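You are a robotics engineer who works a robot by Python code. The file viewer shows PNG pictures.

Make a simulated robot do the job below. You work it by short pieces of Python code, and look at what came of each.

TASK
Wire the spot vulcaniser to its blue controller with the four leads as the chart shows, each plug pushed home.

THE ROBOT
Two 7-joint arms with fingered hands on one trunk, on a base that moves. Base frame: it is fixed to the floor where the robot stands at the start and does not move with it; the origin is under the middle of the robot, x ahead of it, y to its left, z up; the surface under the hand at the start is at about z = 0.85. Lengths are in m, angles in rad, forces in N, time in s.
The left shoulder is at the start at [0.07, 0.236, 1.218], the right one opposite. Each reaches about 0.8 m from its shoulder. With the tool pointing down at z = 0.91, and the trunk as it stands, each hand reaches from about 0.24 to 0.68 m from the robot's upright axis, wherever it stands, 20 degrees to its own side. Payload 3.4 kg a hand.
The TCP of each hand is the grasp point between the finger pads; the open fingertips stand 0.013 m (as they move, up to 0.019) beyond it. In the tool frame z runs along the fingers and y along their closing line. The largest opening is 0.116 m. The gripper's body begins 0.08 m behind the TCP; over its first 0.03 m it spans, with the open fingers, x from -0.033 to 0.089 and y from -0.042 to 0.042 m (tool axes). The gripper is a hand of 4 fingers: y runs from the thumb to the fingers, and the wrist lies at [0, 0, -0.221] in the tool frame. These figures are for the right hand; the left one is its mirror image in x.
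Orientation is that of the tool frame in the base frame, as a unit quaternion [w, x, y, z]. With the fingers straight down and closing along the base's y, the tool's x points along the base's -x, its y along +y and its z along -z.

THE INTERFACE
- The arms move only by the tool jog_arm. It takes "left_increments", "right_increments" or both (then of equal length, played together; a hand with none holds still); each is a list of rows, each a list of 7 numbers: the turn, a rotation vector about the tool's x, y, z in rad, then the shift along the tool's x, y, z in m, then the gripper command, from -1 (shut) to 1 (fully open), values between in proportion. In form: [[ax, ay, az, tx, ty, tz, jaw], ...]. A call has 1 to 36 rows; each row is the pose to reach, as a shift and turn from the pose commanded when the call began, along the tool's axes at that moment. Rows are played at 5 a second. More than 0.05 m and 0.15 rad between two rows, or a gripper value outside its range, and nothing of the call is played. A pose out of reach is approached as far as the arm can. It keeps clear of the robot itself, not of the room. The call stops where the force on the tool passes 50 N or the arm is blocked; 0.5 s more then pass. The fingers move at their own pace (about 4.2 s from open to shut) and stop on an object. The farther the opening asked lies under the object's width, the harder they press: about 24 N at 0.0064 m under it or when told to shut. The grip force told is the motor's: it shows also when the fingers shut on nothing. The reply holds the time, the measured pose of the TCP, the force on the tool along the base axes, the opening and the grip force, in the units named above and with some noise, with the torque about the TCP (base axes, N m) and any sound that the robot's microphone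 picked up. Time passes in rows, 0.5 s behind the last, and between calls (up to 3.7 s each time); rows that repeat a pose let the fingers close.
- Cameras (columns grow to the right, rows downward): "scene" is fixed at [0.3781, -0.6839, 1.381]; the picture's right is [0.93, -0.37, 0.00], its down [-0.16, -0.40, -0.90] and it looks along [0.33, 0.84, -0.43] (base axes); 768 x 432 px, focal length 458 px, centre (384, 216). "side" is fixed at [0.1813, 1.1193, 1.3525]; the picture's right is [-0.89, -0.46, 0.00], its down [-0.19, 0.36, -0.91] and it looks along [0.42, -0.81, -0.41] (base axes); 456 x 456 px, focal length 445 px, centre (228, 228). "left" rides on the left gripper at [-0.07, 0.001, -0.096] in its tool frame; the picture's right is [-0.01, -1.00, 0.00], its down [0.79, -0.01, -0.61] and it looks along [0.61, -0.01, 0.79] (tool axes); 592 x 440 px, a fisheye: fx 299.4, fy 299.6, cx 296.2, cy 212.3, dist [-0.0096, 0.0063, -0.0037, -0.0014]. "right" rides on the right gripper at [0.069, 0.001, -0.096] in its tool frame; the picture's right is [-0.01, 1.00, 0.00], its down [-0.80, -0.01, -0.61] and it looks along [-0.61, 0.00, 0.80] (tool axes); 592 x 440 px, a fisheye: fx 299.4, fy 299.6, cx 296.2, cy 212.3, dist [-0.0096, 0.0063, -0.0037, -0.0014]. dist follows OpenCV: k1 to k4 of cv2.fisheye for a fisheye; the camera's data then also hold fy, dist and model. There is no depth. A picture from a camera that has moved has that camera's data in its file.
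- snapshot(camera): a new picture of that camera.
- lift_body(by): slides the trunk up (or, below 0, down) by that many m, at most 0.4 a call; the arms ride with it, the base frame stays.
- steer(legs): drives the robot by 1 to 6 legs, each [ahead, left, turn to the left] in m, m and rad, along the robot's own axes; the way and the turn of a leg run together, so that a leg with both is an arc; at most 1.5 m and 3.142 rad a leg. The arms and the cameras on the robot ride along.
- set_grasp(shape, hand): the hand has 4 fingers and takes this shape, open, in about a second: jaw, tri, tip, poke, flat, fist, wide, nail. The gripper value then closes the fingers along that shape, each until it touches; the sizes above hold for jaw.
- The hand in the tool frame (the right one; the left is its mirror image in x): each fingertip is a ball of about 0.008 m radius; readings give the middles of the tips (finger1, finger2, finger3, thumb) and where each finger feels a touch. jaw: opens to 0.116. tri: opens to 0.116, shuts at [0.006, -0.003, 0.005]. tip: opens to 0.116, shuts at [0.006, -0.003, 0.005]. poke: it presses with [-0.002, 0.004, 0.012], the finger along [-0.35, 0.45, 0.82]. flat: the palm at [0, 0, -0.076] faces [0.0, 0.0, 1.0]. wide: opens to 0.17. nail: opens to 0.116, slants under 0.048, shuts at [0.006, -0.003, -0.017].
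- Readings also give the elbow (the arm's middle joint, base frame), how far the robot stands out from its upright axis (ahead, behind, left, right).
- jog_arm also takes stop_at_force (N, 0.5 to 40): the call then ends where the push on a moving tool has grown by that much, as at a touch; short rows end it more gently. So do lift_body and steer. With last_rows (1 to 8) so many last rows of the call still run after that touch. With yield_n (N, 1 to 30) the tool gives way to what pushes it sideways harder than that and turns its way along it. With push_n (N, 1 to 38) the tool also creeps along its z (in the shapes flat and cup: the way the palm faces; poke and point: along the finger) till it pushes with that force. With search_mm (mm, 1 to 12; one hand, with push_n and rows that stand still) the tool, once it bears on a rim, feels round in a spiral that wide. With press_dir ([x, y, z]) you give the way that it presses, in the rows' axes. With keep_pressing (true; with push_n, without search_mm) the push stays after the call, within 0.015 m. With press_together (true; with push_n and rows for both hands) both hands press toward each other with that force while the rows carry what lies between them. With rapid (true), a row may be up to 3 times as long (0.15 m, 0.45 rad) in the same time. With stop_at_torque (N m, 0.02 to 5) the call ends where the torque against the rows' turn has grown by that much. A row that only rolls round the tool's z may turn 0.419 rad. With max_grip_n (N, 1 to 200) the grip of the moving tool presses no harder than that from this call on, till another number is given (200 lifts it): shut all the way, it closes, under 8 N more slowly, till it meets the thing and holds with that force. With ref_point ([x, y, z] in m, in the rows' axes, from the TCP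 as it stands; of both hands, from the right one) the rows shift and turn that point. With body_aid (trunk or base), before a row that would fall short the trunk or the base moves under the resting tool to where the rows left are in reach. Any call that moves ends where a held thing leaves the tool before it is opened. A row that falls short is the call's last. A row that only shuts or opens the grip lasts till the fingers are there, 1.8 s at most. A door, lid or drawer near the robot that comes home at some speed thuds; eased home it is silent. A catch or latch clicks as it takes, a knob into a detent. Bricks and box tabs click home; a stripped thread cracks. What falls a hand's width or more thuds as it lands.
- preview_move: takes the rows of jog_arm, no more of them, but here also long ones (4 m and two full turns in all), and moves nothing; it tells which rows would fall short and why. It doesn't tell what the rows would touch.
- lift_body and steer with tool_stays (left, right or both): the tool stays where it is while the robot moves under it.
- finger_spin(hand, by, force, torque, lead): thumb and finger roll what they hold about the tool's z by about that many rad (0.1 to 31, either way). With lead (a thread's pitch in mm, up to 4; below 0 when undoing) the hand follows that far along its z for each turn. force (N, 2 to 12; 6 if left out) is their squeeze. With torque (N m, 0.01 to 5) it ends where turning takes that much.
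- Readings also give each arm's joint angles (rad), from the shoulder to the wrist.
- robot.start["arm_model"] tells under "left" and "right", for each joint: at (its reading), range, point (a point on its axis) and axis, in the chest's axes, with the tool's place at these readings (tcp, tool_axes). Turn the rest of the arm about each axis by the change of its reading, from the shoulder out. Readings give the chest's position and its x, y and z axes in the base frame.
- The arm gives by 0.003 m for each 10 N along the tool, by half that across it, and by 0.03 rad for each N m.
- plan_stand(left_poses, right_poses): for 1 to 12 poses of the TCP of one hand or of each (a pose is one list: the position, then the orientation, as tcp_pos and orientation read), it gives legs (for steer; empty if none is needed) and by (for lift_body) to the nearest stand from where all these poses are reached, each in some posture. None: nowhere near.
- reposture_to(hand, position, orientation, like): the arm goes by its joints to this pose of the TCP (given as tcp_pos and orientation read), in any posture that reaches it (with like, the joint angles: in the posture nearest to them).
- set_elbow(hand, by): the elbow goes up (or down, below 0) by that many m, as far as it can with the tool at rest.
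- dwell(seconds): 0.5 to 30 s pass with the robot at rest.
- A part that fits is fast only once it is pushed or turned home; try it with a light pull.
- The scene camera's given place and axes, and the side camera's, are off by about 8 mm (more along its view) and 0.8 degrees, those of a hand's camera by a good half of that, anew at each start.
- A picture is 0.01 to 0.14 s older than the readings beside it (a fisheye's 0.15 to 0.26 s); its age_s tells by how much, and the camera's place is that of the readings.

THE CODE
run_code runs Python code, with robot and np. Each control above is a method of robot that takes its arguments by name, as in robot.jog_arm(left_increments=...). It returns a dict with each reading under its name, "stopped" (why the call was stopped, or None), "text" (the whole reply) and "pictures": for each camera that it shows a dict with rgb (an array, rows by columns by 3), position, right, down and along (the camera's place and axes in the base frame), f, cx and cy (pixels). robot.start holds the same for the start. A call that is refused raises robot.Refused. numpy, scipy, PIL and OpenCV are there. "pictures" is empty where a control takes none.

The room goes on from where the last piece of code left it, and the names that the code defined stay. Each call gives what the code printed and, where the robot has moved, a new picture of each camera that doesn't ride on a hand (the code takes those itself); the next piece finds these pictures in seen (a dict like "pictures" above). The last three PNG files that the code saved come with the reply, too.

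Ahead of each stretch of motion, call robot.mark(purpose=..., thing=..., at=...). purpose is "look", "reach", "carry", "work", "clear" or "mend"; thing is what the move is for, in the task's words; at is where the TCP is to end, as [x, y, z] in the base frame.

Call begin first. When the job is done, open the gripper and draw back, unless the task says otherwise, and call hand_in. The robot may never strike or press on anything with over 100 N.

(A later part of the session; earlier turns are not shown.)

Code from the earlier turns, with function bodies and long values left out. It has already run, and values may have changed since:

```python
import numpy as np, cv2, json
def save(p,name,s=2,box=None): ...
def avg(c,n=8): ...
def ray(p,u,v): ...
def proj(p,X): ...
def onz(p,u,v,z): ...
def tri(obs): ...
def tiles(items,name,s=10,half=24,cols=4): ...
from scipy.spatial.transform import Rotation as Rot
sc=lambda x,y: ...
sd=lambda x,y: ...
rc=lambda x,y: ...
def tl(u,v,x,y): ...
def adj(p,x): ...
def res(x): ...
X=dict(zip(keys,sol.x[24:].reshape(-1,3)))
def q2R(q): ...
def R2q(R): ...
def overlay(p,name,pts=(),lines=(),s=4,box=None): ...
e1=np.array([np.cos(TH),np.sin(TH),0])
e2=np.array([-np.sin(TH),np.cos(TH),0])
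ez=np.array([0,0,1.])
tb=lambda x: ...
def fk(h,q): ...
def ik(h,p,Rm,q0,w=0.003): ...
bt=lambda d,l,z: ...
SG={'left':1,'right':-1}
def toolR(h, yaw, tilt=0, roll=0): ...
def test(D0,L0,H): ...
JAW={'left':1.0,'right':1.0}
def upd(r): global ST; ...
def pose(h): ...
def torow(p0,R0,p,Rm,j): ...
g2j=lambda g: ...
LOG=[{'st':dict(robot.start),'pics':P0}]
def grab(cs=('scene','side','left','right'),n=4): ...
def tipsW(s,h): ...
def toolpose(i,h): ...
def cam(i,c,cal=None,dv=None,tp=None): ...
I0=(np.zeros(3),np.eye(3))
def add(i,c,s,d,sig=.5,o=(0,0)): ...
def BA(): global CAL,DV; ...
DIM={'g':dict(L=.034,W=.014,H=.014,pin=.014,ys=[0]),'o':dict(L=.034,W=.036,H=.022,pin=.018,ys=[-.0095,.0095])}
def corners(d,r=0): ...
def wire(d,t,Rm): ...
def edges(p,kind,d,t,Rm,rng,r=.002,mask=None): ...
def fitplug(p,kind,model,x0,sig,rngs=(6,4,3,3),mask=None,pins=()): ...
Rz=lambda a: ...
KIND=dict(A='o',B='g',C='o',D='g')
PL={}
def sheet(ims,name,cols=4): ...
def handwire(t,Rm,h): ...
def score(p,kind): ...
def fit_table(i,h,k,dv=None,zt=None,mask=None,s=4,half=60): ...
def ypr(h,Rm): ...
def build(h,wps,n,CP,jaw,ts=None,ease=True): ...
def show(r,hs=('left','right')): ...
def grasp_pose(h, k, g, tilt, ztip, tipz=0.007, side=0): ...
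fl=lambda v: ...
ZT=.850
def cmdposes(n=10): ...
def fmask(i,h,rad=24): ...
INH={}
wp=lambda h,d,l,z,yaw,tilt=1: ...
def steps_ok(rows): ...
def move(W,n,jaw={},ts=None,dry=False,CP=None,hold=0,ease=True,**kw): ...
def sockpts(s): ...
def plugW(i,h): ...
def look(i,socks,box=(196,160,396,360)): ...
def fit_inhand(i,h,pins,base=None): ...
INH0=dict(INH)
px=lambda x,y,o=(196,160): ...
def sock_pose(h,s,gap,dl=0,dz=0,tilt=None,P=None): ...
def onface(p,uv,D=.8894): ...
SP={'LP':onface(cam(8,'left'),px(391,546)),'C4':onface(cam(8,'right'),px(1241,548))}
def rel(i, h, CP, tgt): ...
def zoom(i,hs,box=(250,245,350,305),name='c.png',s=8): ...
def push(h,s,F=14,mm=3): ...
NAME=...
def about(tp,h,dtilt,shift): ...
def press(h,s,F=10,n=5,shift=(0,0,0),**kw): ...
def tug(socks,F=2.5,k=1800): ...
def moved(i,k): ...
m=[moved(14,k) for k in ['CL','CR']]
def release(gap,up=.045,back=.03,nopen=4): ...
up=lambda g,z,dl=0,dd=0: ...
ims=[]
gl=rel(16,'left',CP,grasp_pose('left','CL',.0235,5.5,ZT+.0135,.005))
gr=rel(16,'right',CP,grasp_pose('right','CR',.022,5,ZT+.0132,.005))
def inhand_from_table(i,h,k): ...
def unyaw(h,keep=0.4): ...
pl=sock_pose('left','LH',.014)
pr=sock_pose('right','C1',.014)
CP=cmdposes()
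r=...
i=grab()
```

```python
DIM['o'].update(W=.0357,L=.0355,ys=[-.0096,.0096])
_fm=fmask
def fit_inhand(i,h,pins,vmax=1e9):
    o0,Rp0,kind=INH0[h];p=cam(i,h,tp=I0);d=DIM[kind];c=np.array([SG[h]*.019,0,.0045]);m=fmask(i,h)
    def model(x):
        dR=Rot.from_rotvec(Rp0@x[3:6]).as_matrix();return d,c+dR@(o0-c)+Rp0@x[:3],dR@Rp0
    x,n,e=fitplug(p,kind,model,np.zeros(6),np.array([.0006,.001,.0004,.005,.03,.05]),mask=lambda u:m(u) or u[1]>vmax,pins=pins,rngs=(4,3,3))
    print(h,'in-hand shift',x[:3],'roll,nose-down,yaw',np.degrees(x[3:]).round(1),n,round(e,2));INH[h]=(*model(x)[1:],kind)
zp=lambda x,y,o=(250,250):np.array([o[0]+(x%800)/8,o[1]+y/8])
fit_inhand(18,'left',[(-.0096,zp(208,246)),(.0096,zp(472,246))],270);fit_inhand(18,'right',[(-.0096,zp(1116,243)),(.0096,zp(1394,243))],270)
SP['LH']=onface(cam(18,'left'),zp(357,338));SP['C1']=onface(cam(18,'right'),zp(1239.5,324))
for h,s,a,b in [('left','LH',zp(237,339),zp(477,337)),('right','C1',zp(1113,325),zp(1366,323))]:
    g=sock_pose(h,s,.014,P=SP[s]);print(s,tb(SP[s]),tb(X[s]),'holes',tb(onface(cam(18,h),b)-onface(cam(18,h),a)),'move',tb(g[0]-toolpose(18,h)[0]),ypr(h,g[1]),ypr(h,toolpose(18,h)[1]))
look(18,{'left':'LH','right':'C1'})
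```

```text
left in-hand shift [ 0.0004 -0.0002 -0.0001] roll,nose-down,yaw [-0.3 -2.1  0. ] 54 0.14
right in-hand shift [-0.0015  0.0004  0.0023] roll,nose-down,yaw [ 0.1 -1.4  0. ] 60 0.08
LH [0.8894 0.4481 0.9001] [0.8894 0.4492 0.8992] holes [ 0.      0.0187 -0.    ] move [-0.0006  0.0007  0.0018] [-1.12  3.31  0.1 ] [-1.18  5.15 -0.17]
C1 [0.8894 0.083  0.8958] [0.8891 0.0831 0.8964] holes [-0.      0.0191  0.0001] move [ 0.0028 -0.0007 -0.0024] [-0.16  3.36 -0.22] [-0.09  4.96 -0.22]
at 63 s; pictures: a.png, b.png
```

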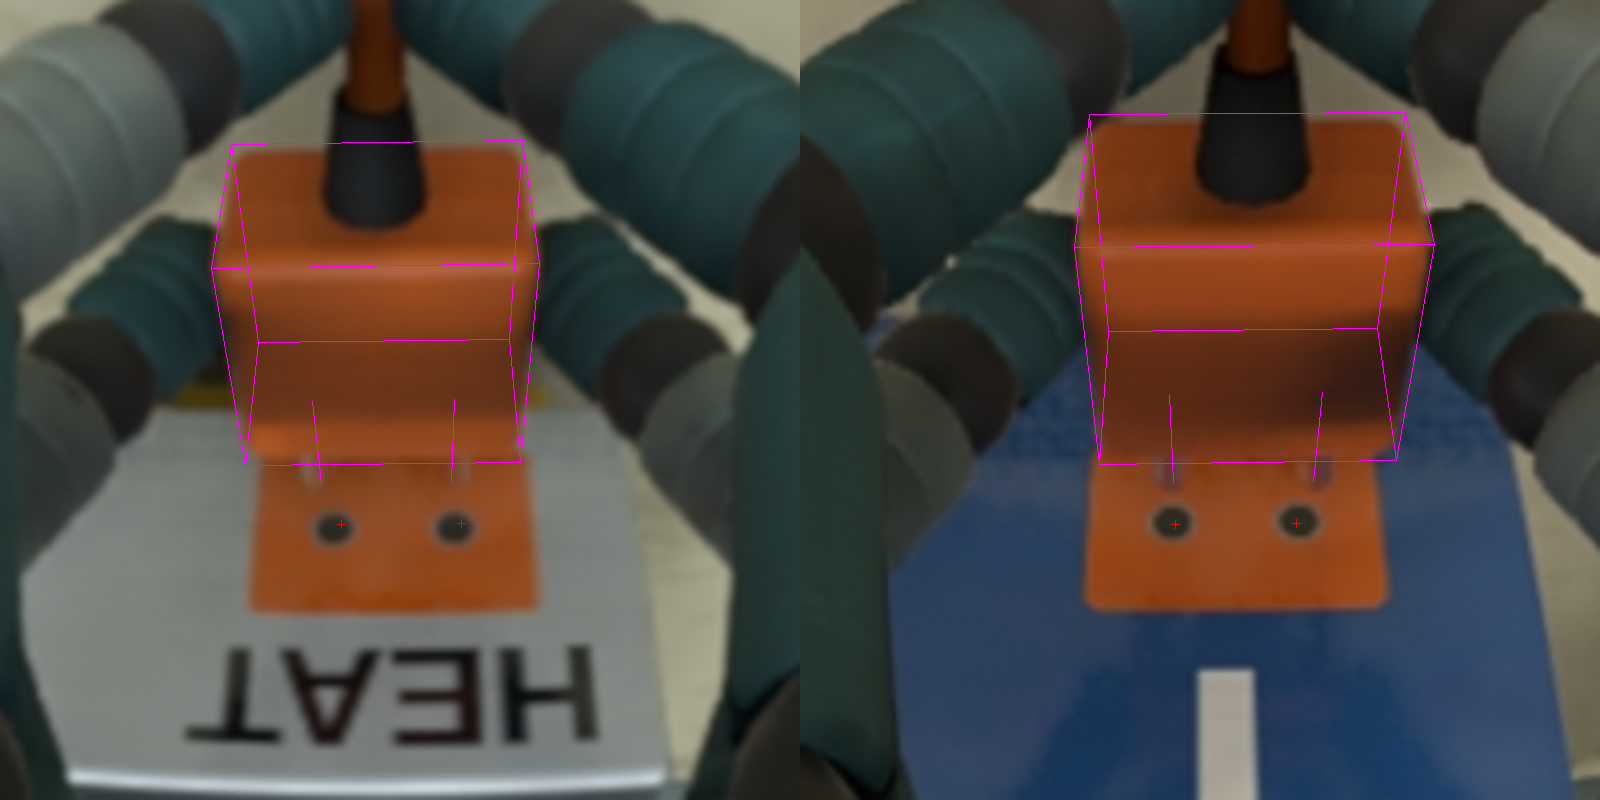

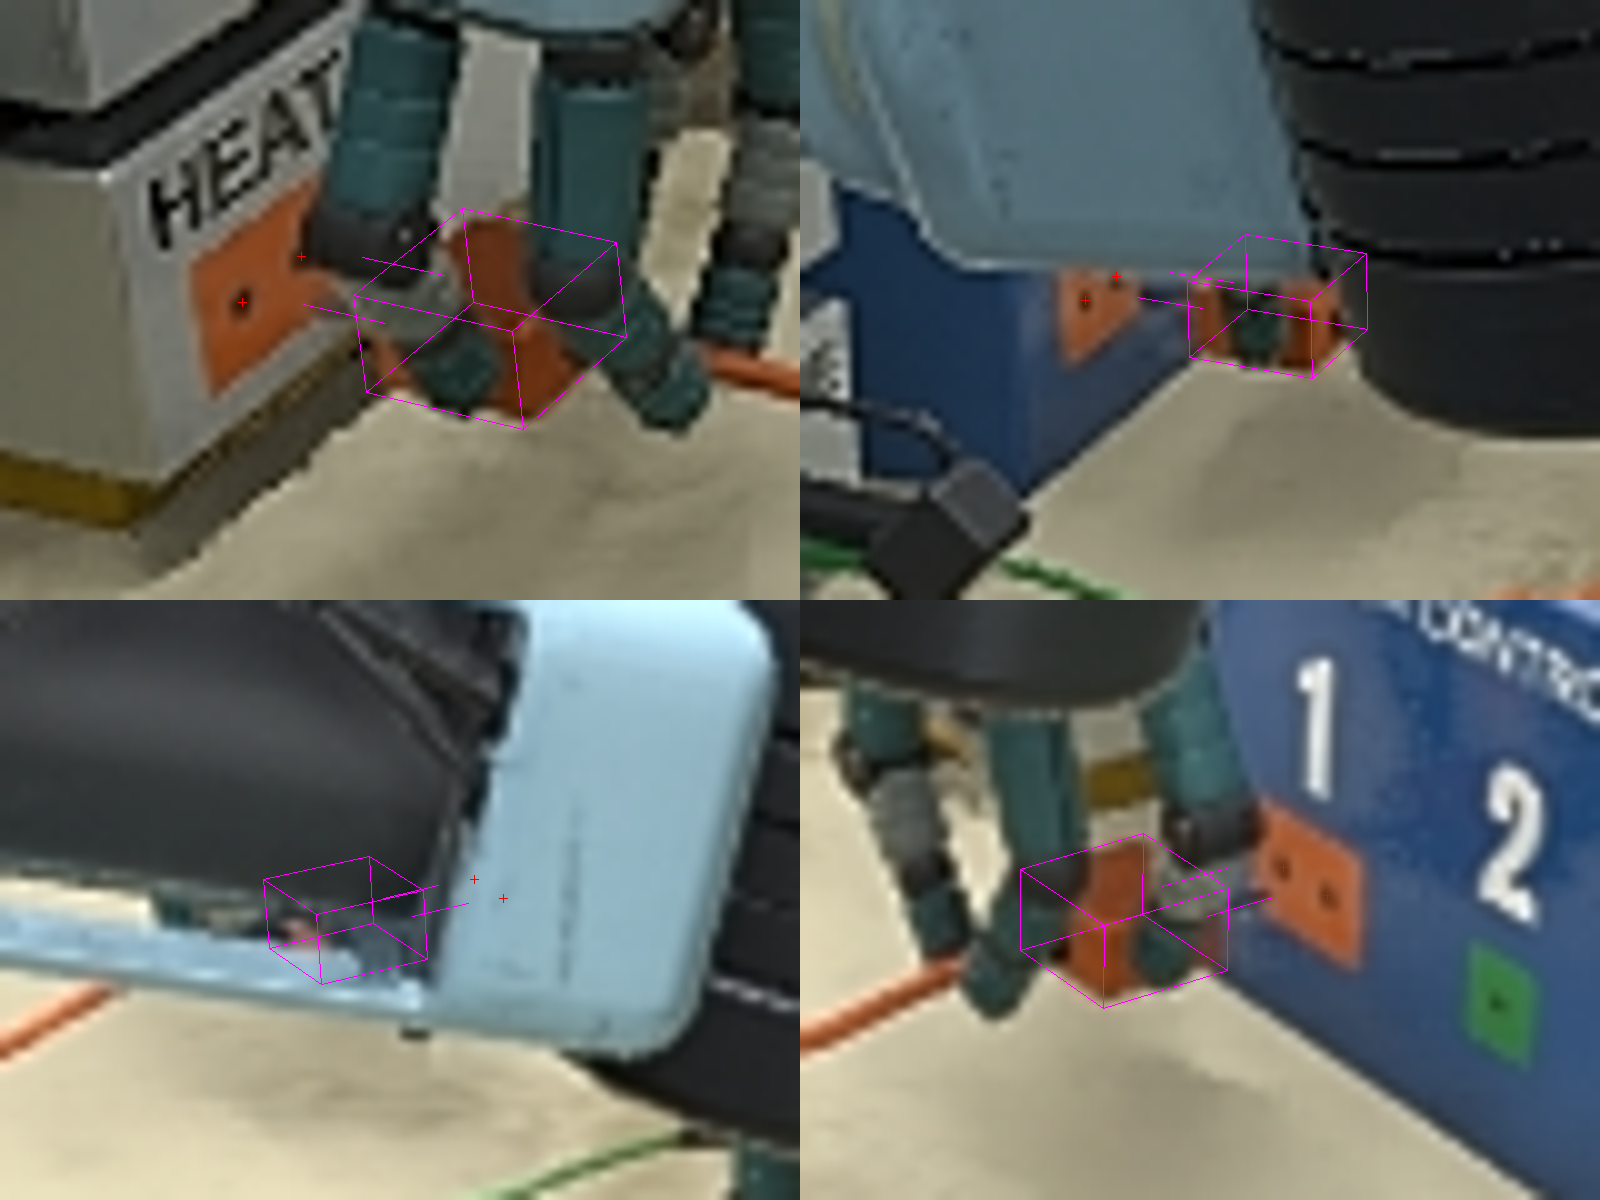

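```python
o,Rp,kind=INH['right'];cp=cam(18,'right',tp=I0)['position'];tip=o+Rp@[.019,0,0];v=(tip-cp)/np.linalg.norm(tip-cp);INH['right']=(o+.0017*v,Rp,kind)
CP=cmdposes()
for h in SG: print(h,'cmd',tb(CP[h][0]),ypr(h,CP[h][1]),'est',tb(toolpose(18,h)[0]))
pl=rel(18,'left',CP,sock_pose('left','LH',.002,tilt=4.3,P=SP['LH']));pr=rel(18,'right',CP,sock_pose('right','C1',.002,tilt=4,P=SP['C1']))
robot.mark(purpose='carry',thing='orange lead to LOWER HEAT and socket 1',at=fl(pr[0]))
r=move({'left':[pl],'right':[pr]},3,CP=CP,hold=1)
i=grab();print(i);look(i,{'left':'LH','right':'C1'});zoom(i,SG,(250,250,350,320))
```

```text
left cmd [0.8108 0.4502 0.9052] [-1.11  5.36 -0.16] est [0.8115 0.4482 0.9052]
right cmd [0.8127 0.082  0.9033] [-0.15  4.93 -0.09] est [0.8116 0.0827 0.9032]
rows 3
t 64.4 stopped: None
left [0.8216 0.45   0.9058] [-1.14  4.71  0.04] F [-0.3 -0.5  0.5] gap 0.0081 grip 23.6 
  tips [[-0.0193, 0.0105, 0.0054], [0.0191, 0.0243, 0.0039], [0.0194, -0.0221, 0.0051], [-0.019, -0.0074, 0.0052]] 
  q [1.328, 1.002, -1.529, 1.58, 1.391, -1.339, -0.995]
right [0.8281 0.0817 0.8999] [-0.11  4.02 -0.07] F [-0.1 -0.1 -0.6] gap 0.0067 grip 23.6 
  tips [[0.0192, 0.011, 0.0065], [-0.019, 0.0241, 0.004], [-0.0188, -0.0205, 0.0041], [0.0189, -0.0067, 0.006]] 
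  q [1.302, 0.346, -1.504, 1.367, 1.265, -1.459, -0.543]
  left_touch : [None, [0.0181, 0.0186, 0.0039], [0.0198, -0.0168, 0.005], None]
  right_touch : [None, [-0.0193, 0.0191, 0.0037], [-0.0191, -0.0176, 0.0044], None]
  left joints allow a turn about the tool's z of : [1.92, -4.014]
  right joints allow a turn about the tool's z of : [3.665, -2.443]
19
at 65 s; pictures: scene, side, a.png, b.png, c.png
```

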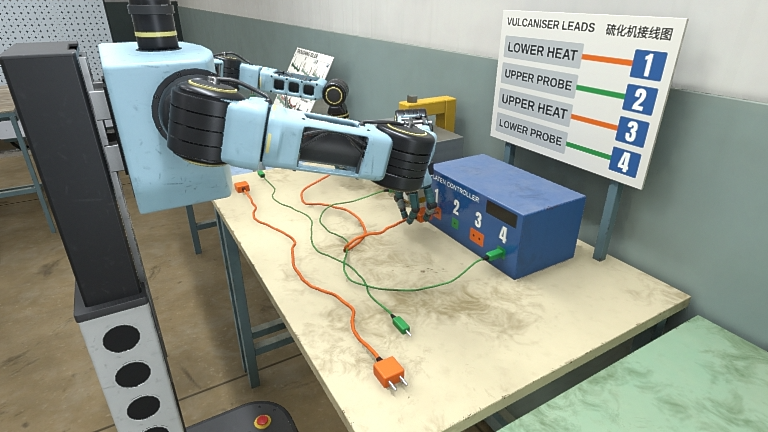

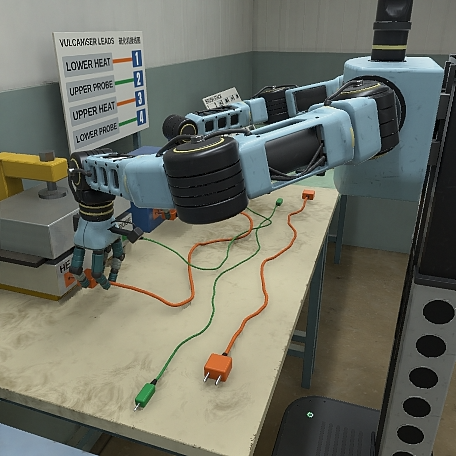

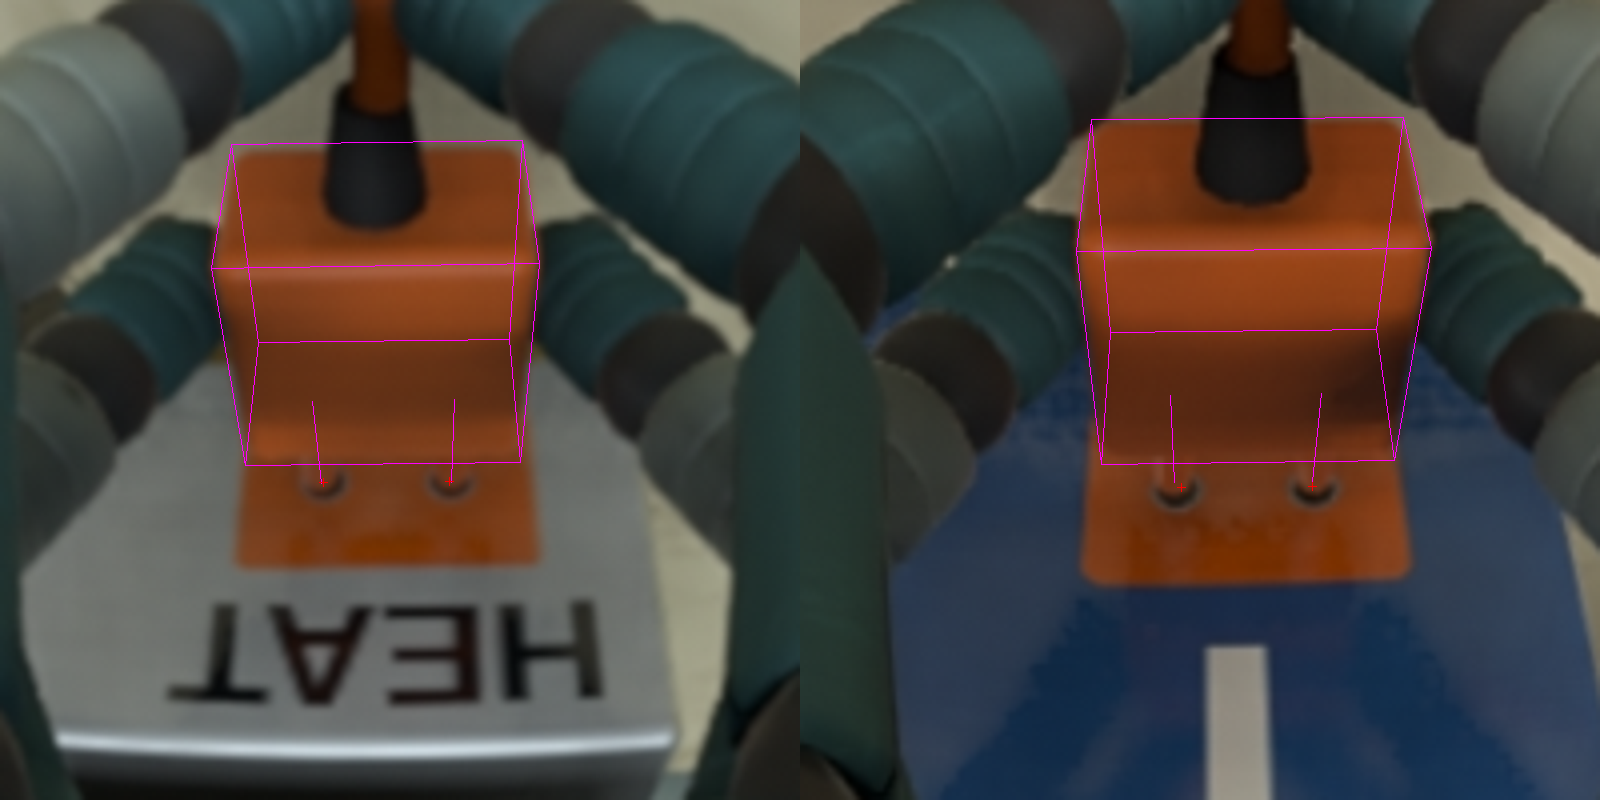

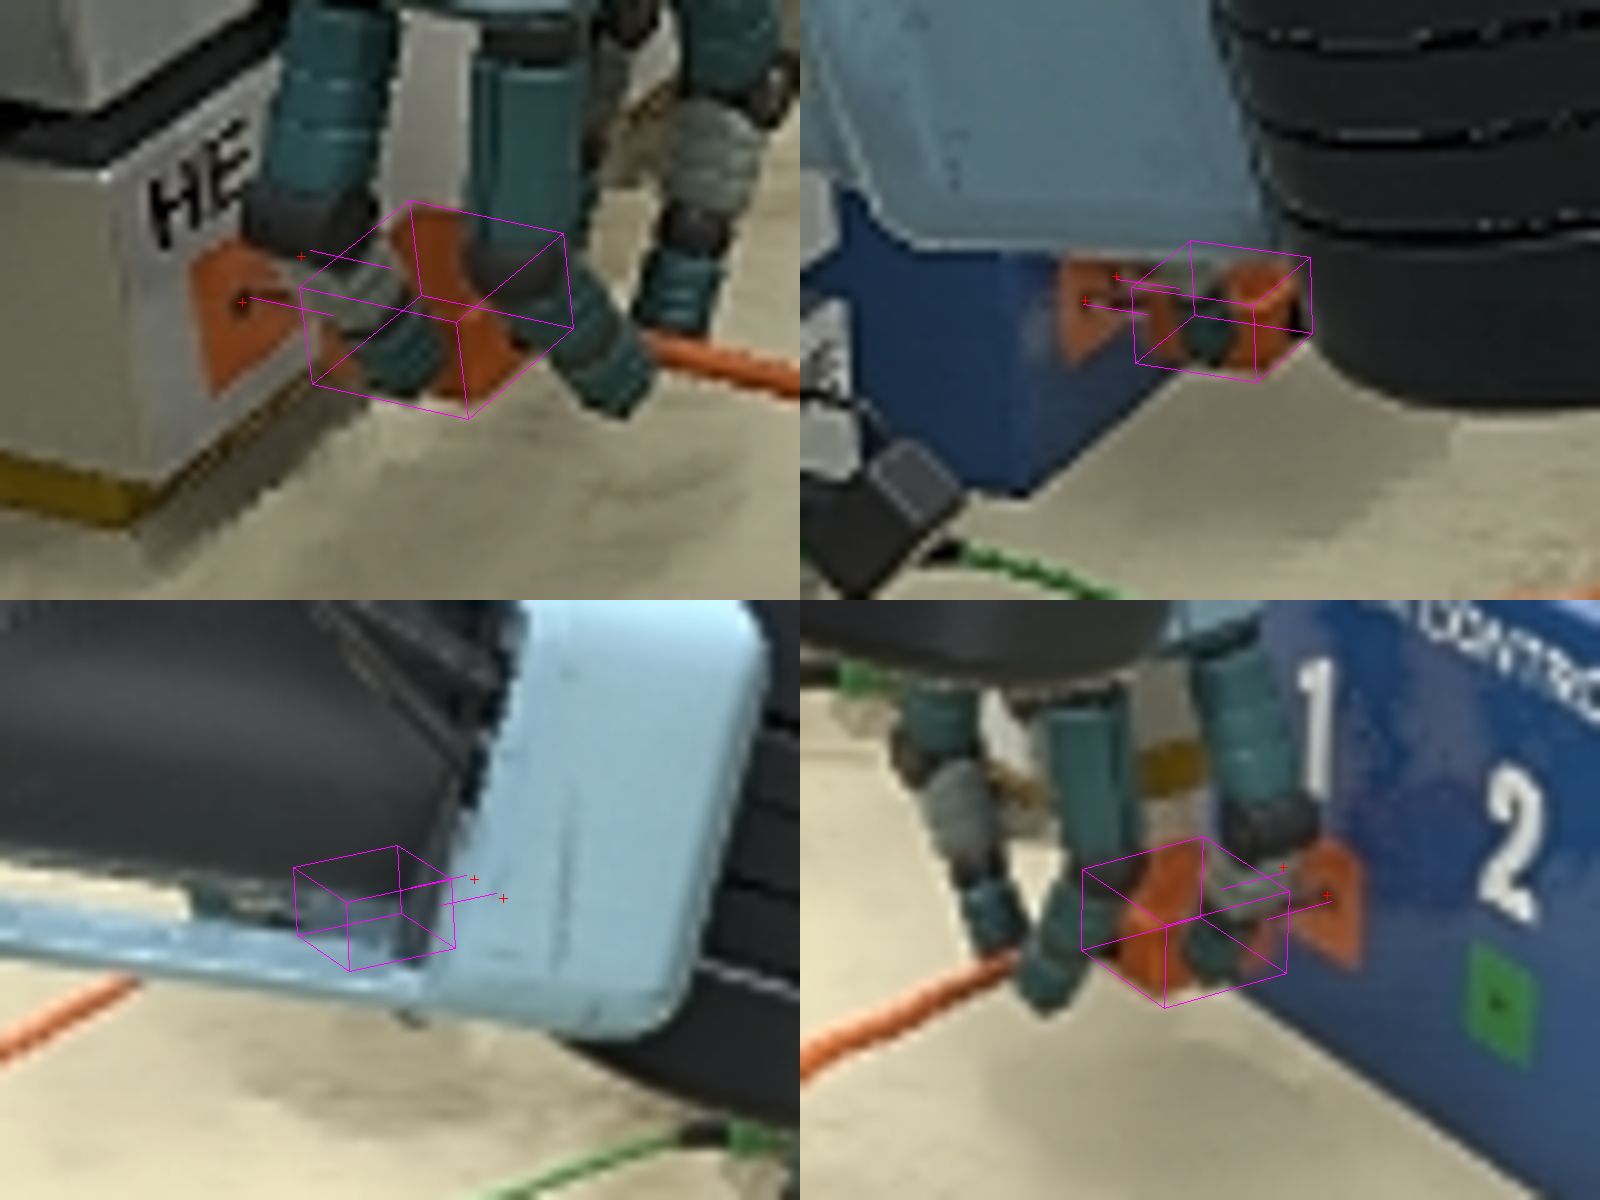

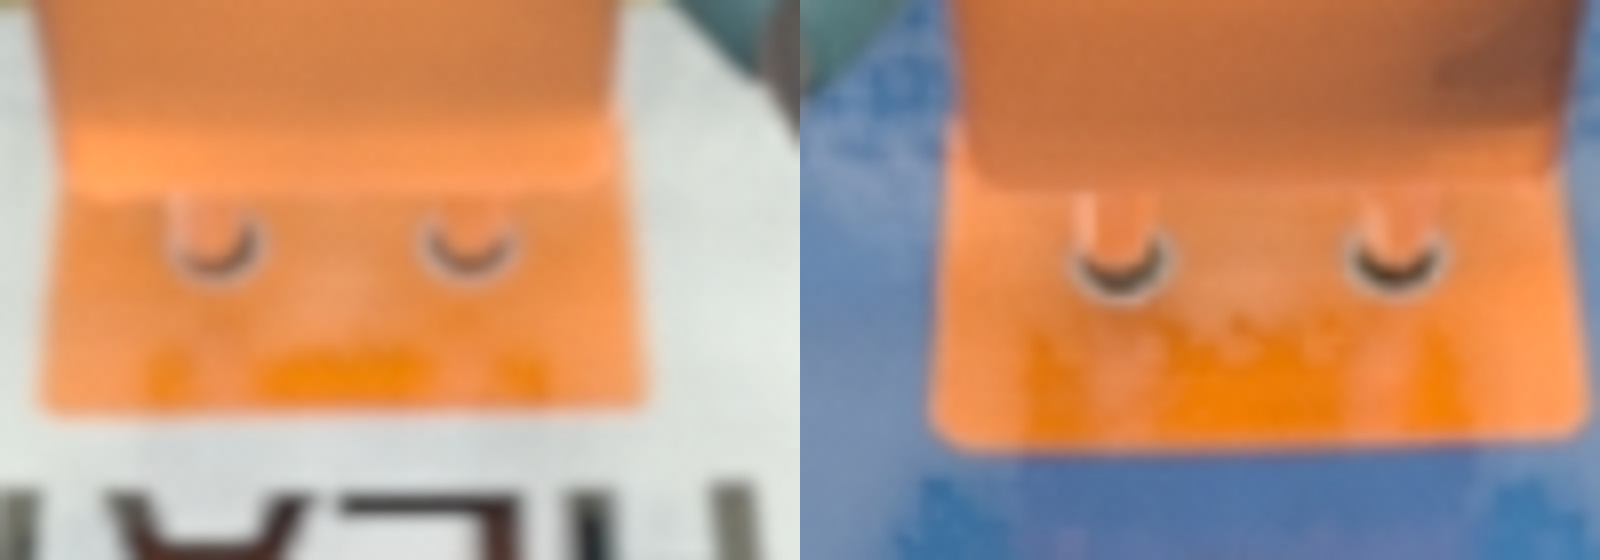

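```python
def slide(socks,corr,dist,F=5):
    CP=cmdposes();W={h:[(CP[h][0]+bt(.001,*corr[h]),CP[h][1]),(CP[h][0]+bt(dist,*corr[h]),CP[h][1])] for h in socks}
    robot.mark(purpose='work',thing='plugs into '+' and '.join(NAME[s] for s in socks.values()),at=fl(list(W.values())[-1][-1][0]))
    return move(W,5,CP=CP,ts=[0,.2,1],ease=False,stop_at_force=F)
SK={'left':'LH','right':'C1'}
r=slide(SK,{'left':(0,-.0008),'right':(0,.0004)},.012)
if r['stopped'] is None:
    r=press('left','LH',16,9)
i=grab();print(i,tb(plugW(i,'left')[1]),tb(plugW(i,'right')[1]));look(i,SK);zoom(i,SG,(250,240,350,310))
```

```text
rows 5
t 66.5 stopped: stopped in row 5 (right hand): the force on the tool changed by as much as was asked; the commanded pose now lies on the row's line, as far along as the tool got
left [0.8323 0.4508 0.9043] [-1.14  4.48  0.05] F [-3.   0.5 -0.2] gap 0.0081 grip 23.9 
  tips [[-0.0193, 0.0105, 0.0054], [0.0191, 0.0243, 0.0039], [0.0194, -0.0221, 0.0051], [-0.019, -0.0074, 0.0052]] 
  q [1.326, 0.962, -1.524, 1.513, 1.395, -1.34, -1.023]
right [0.8363 0.0814 0.8995] [-0.22  3.79 -0.05] F [-1.7  0.8 -1.8] gap 0.0067 grip 24.1 
  tips [[0.0187, 0.0109, 0.0056], [-0.019, 0.0241, 0.004], [-0.0188, -0.0205, 0.0041], [0.0189, -0.0067, 0.006]] 
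  q [1.304, 0.321, -1.497, 1.306, 1.271, -1.457, -0.583]
  left_touch : [None, [0.0182, 0.0191, 0.0045], [0.019, -0.0172, 0.0056], None]
  right_touch : [None, [-0.0191, 0.019, 0.0041], [-0.0188, -0.0167, 0.0039], None]
  left joints allow a turn about the tool's z of : [1.92, -4.014]
  right joints allow a turn about the tool's z of : [4.189, -2.443]
  stopped in row 5 (right hand) : the force on the tool changed by as much as was asked; the commanded pose now lies on the row's line, as far along as the tool got
20 [0.8788 0.4497 0.8983] [0.8794 0.0823 0.8945]
at 66 s; pictures: scene, side, a.png, b.png, c.png
```

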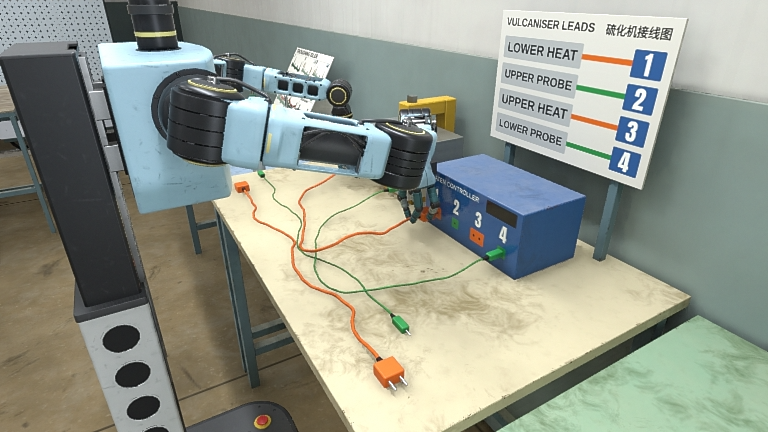

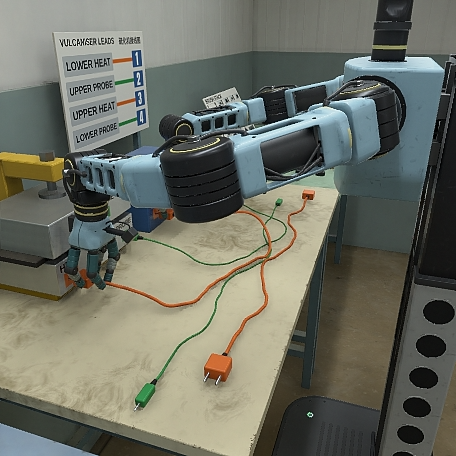

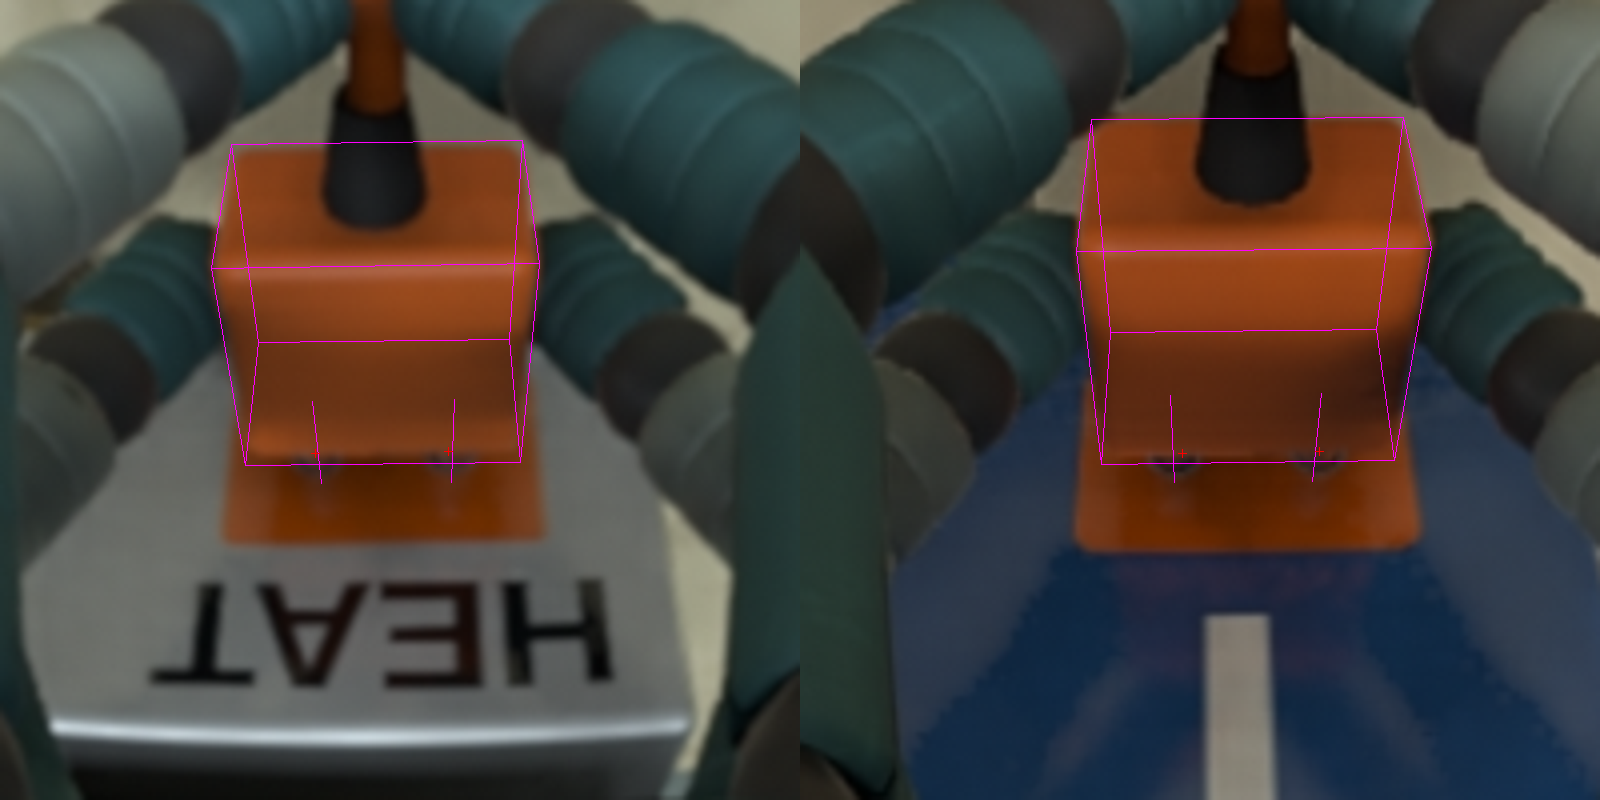

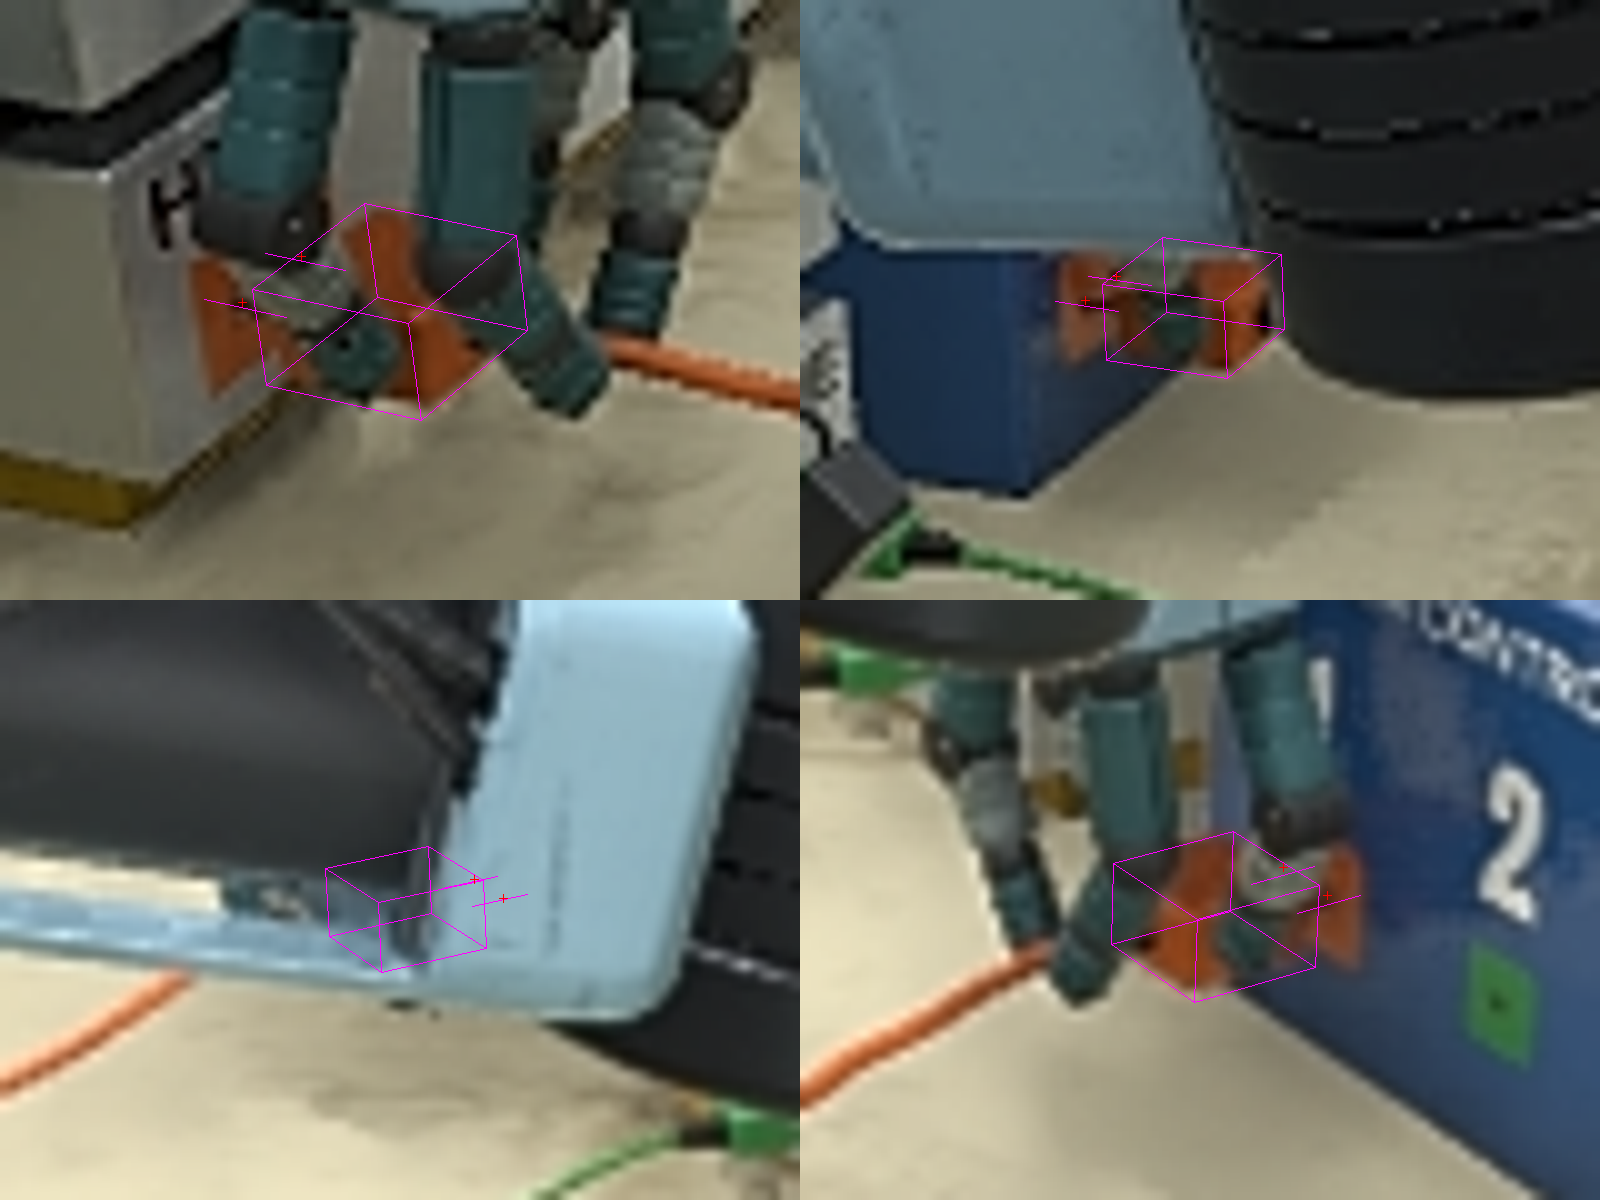

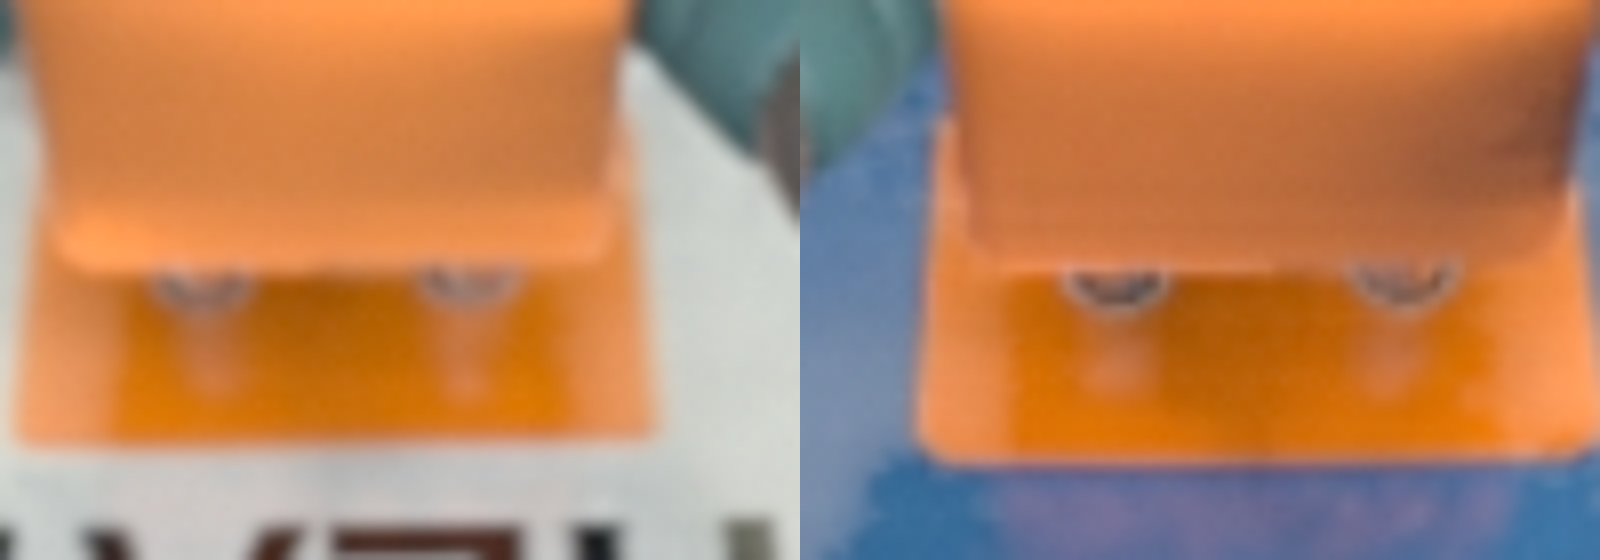

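```python
r=press('left','LH',18,9)
i=grab();print(i,tb(plugW(i,'left')[1]))
if 'heard' in r:
    r=press('right','C1',18,9)
    i=grab();print(i,tb(plugW(i,'left')[1]),tb(plugW(i,'right')[1]))
look(i,SK);zoom(i,SG,(250,240,350,310))
```

```text
t 68.7 stopped: None
left [0.8418 0.4507 0.9049] [-1.14  4.25 -0.05] F [-13.7   0.1   0.2] gap 0.0081 grip 24.0 
  tips [[-0.0188, 0.0107, 0.0055], [0.0191, 0.0243, 0.0039], [0.0194, -0.0221, 0.0051], [-0.019, -0.0074, 0.0052]] 
  q [1.326, 0.922, -1.518, 1.447, 1.403, -1.347, -1.051]
  left_mean force : [-7.48, -1.0, -1.44]
  left_touch : [None, [0.018, 0.0194, 0.0039], [0.0183, -0.0177, 0.0052], None]
  right_mean force : [-0.71, 0.36, -1.99]
  right_touch : [None, [-0.0184, 0.0189, 0.0036], [-0.0186, -0.0167, 0.0035], None]
  left joints allow a turn about the tool's z of : [1.92, -4.014]
21 [0.8878 0.4496 0.8987]
at 69 s; pictures: scene, side, a.png, b.png, c.png
```

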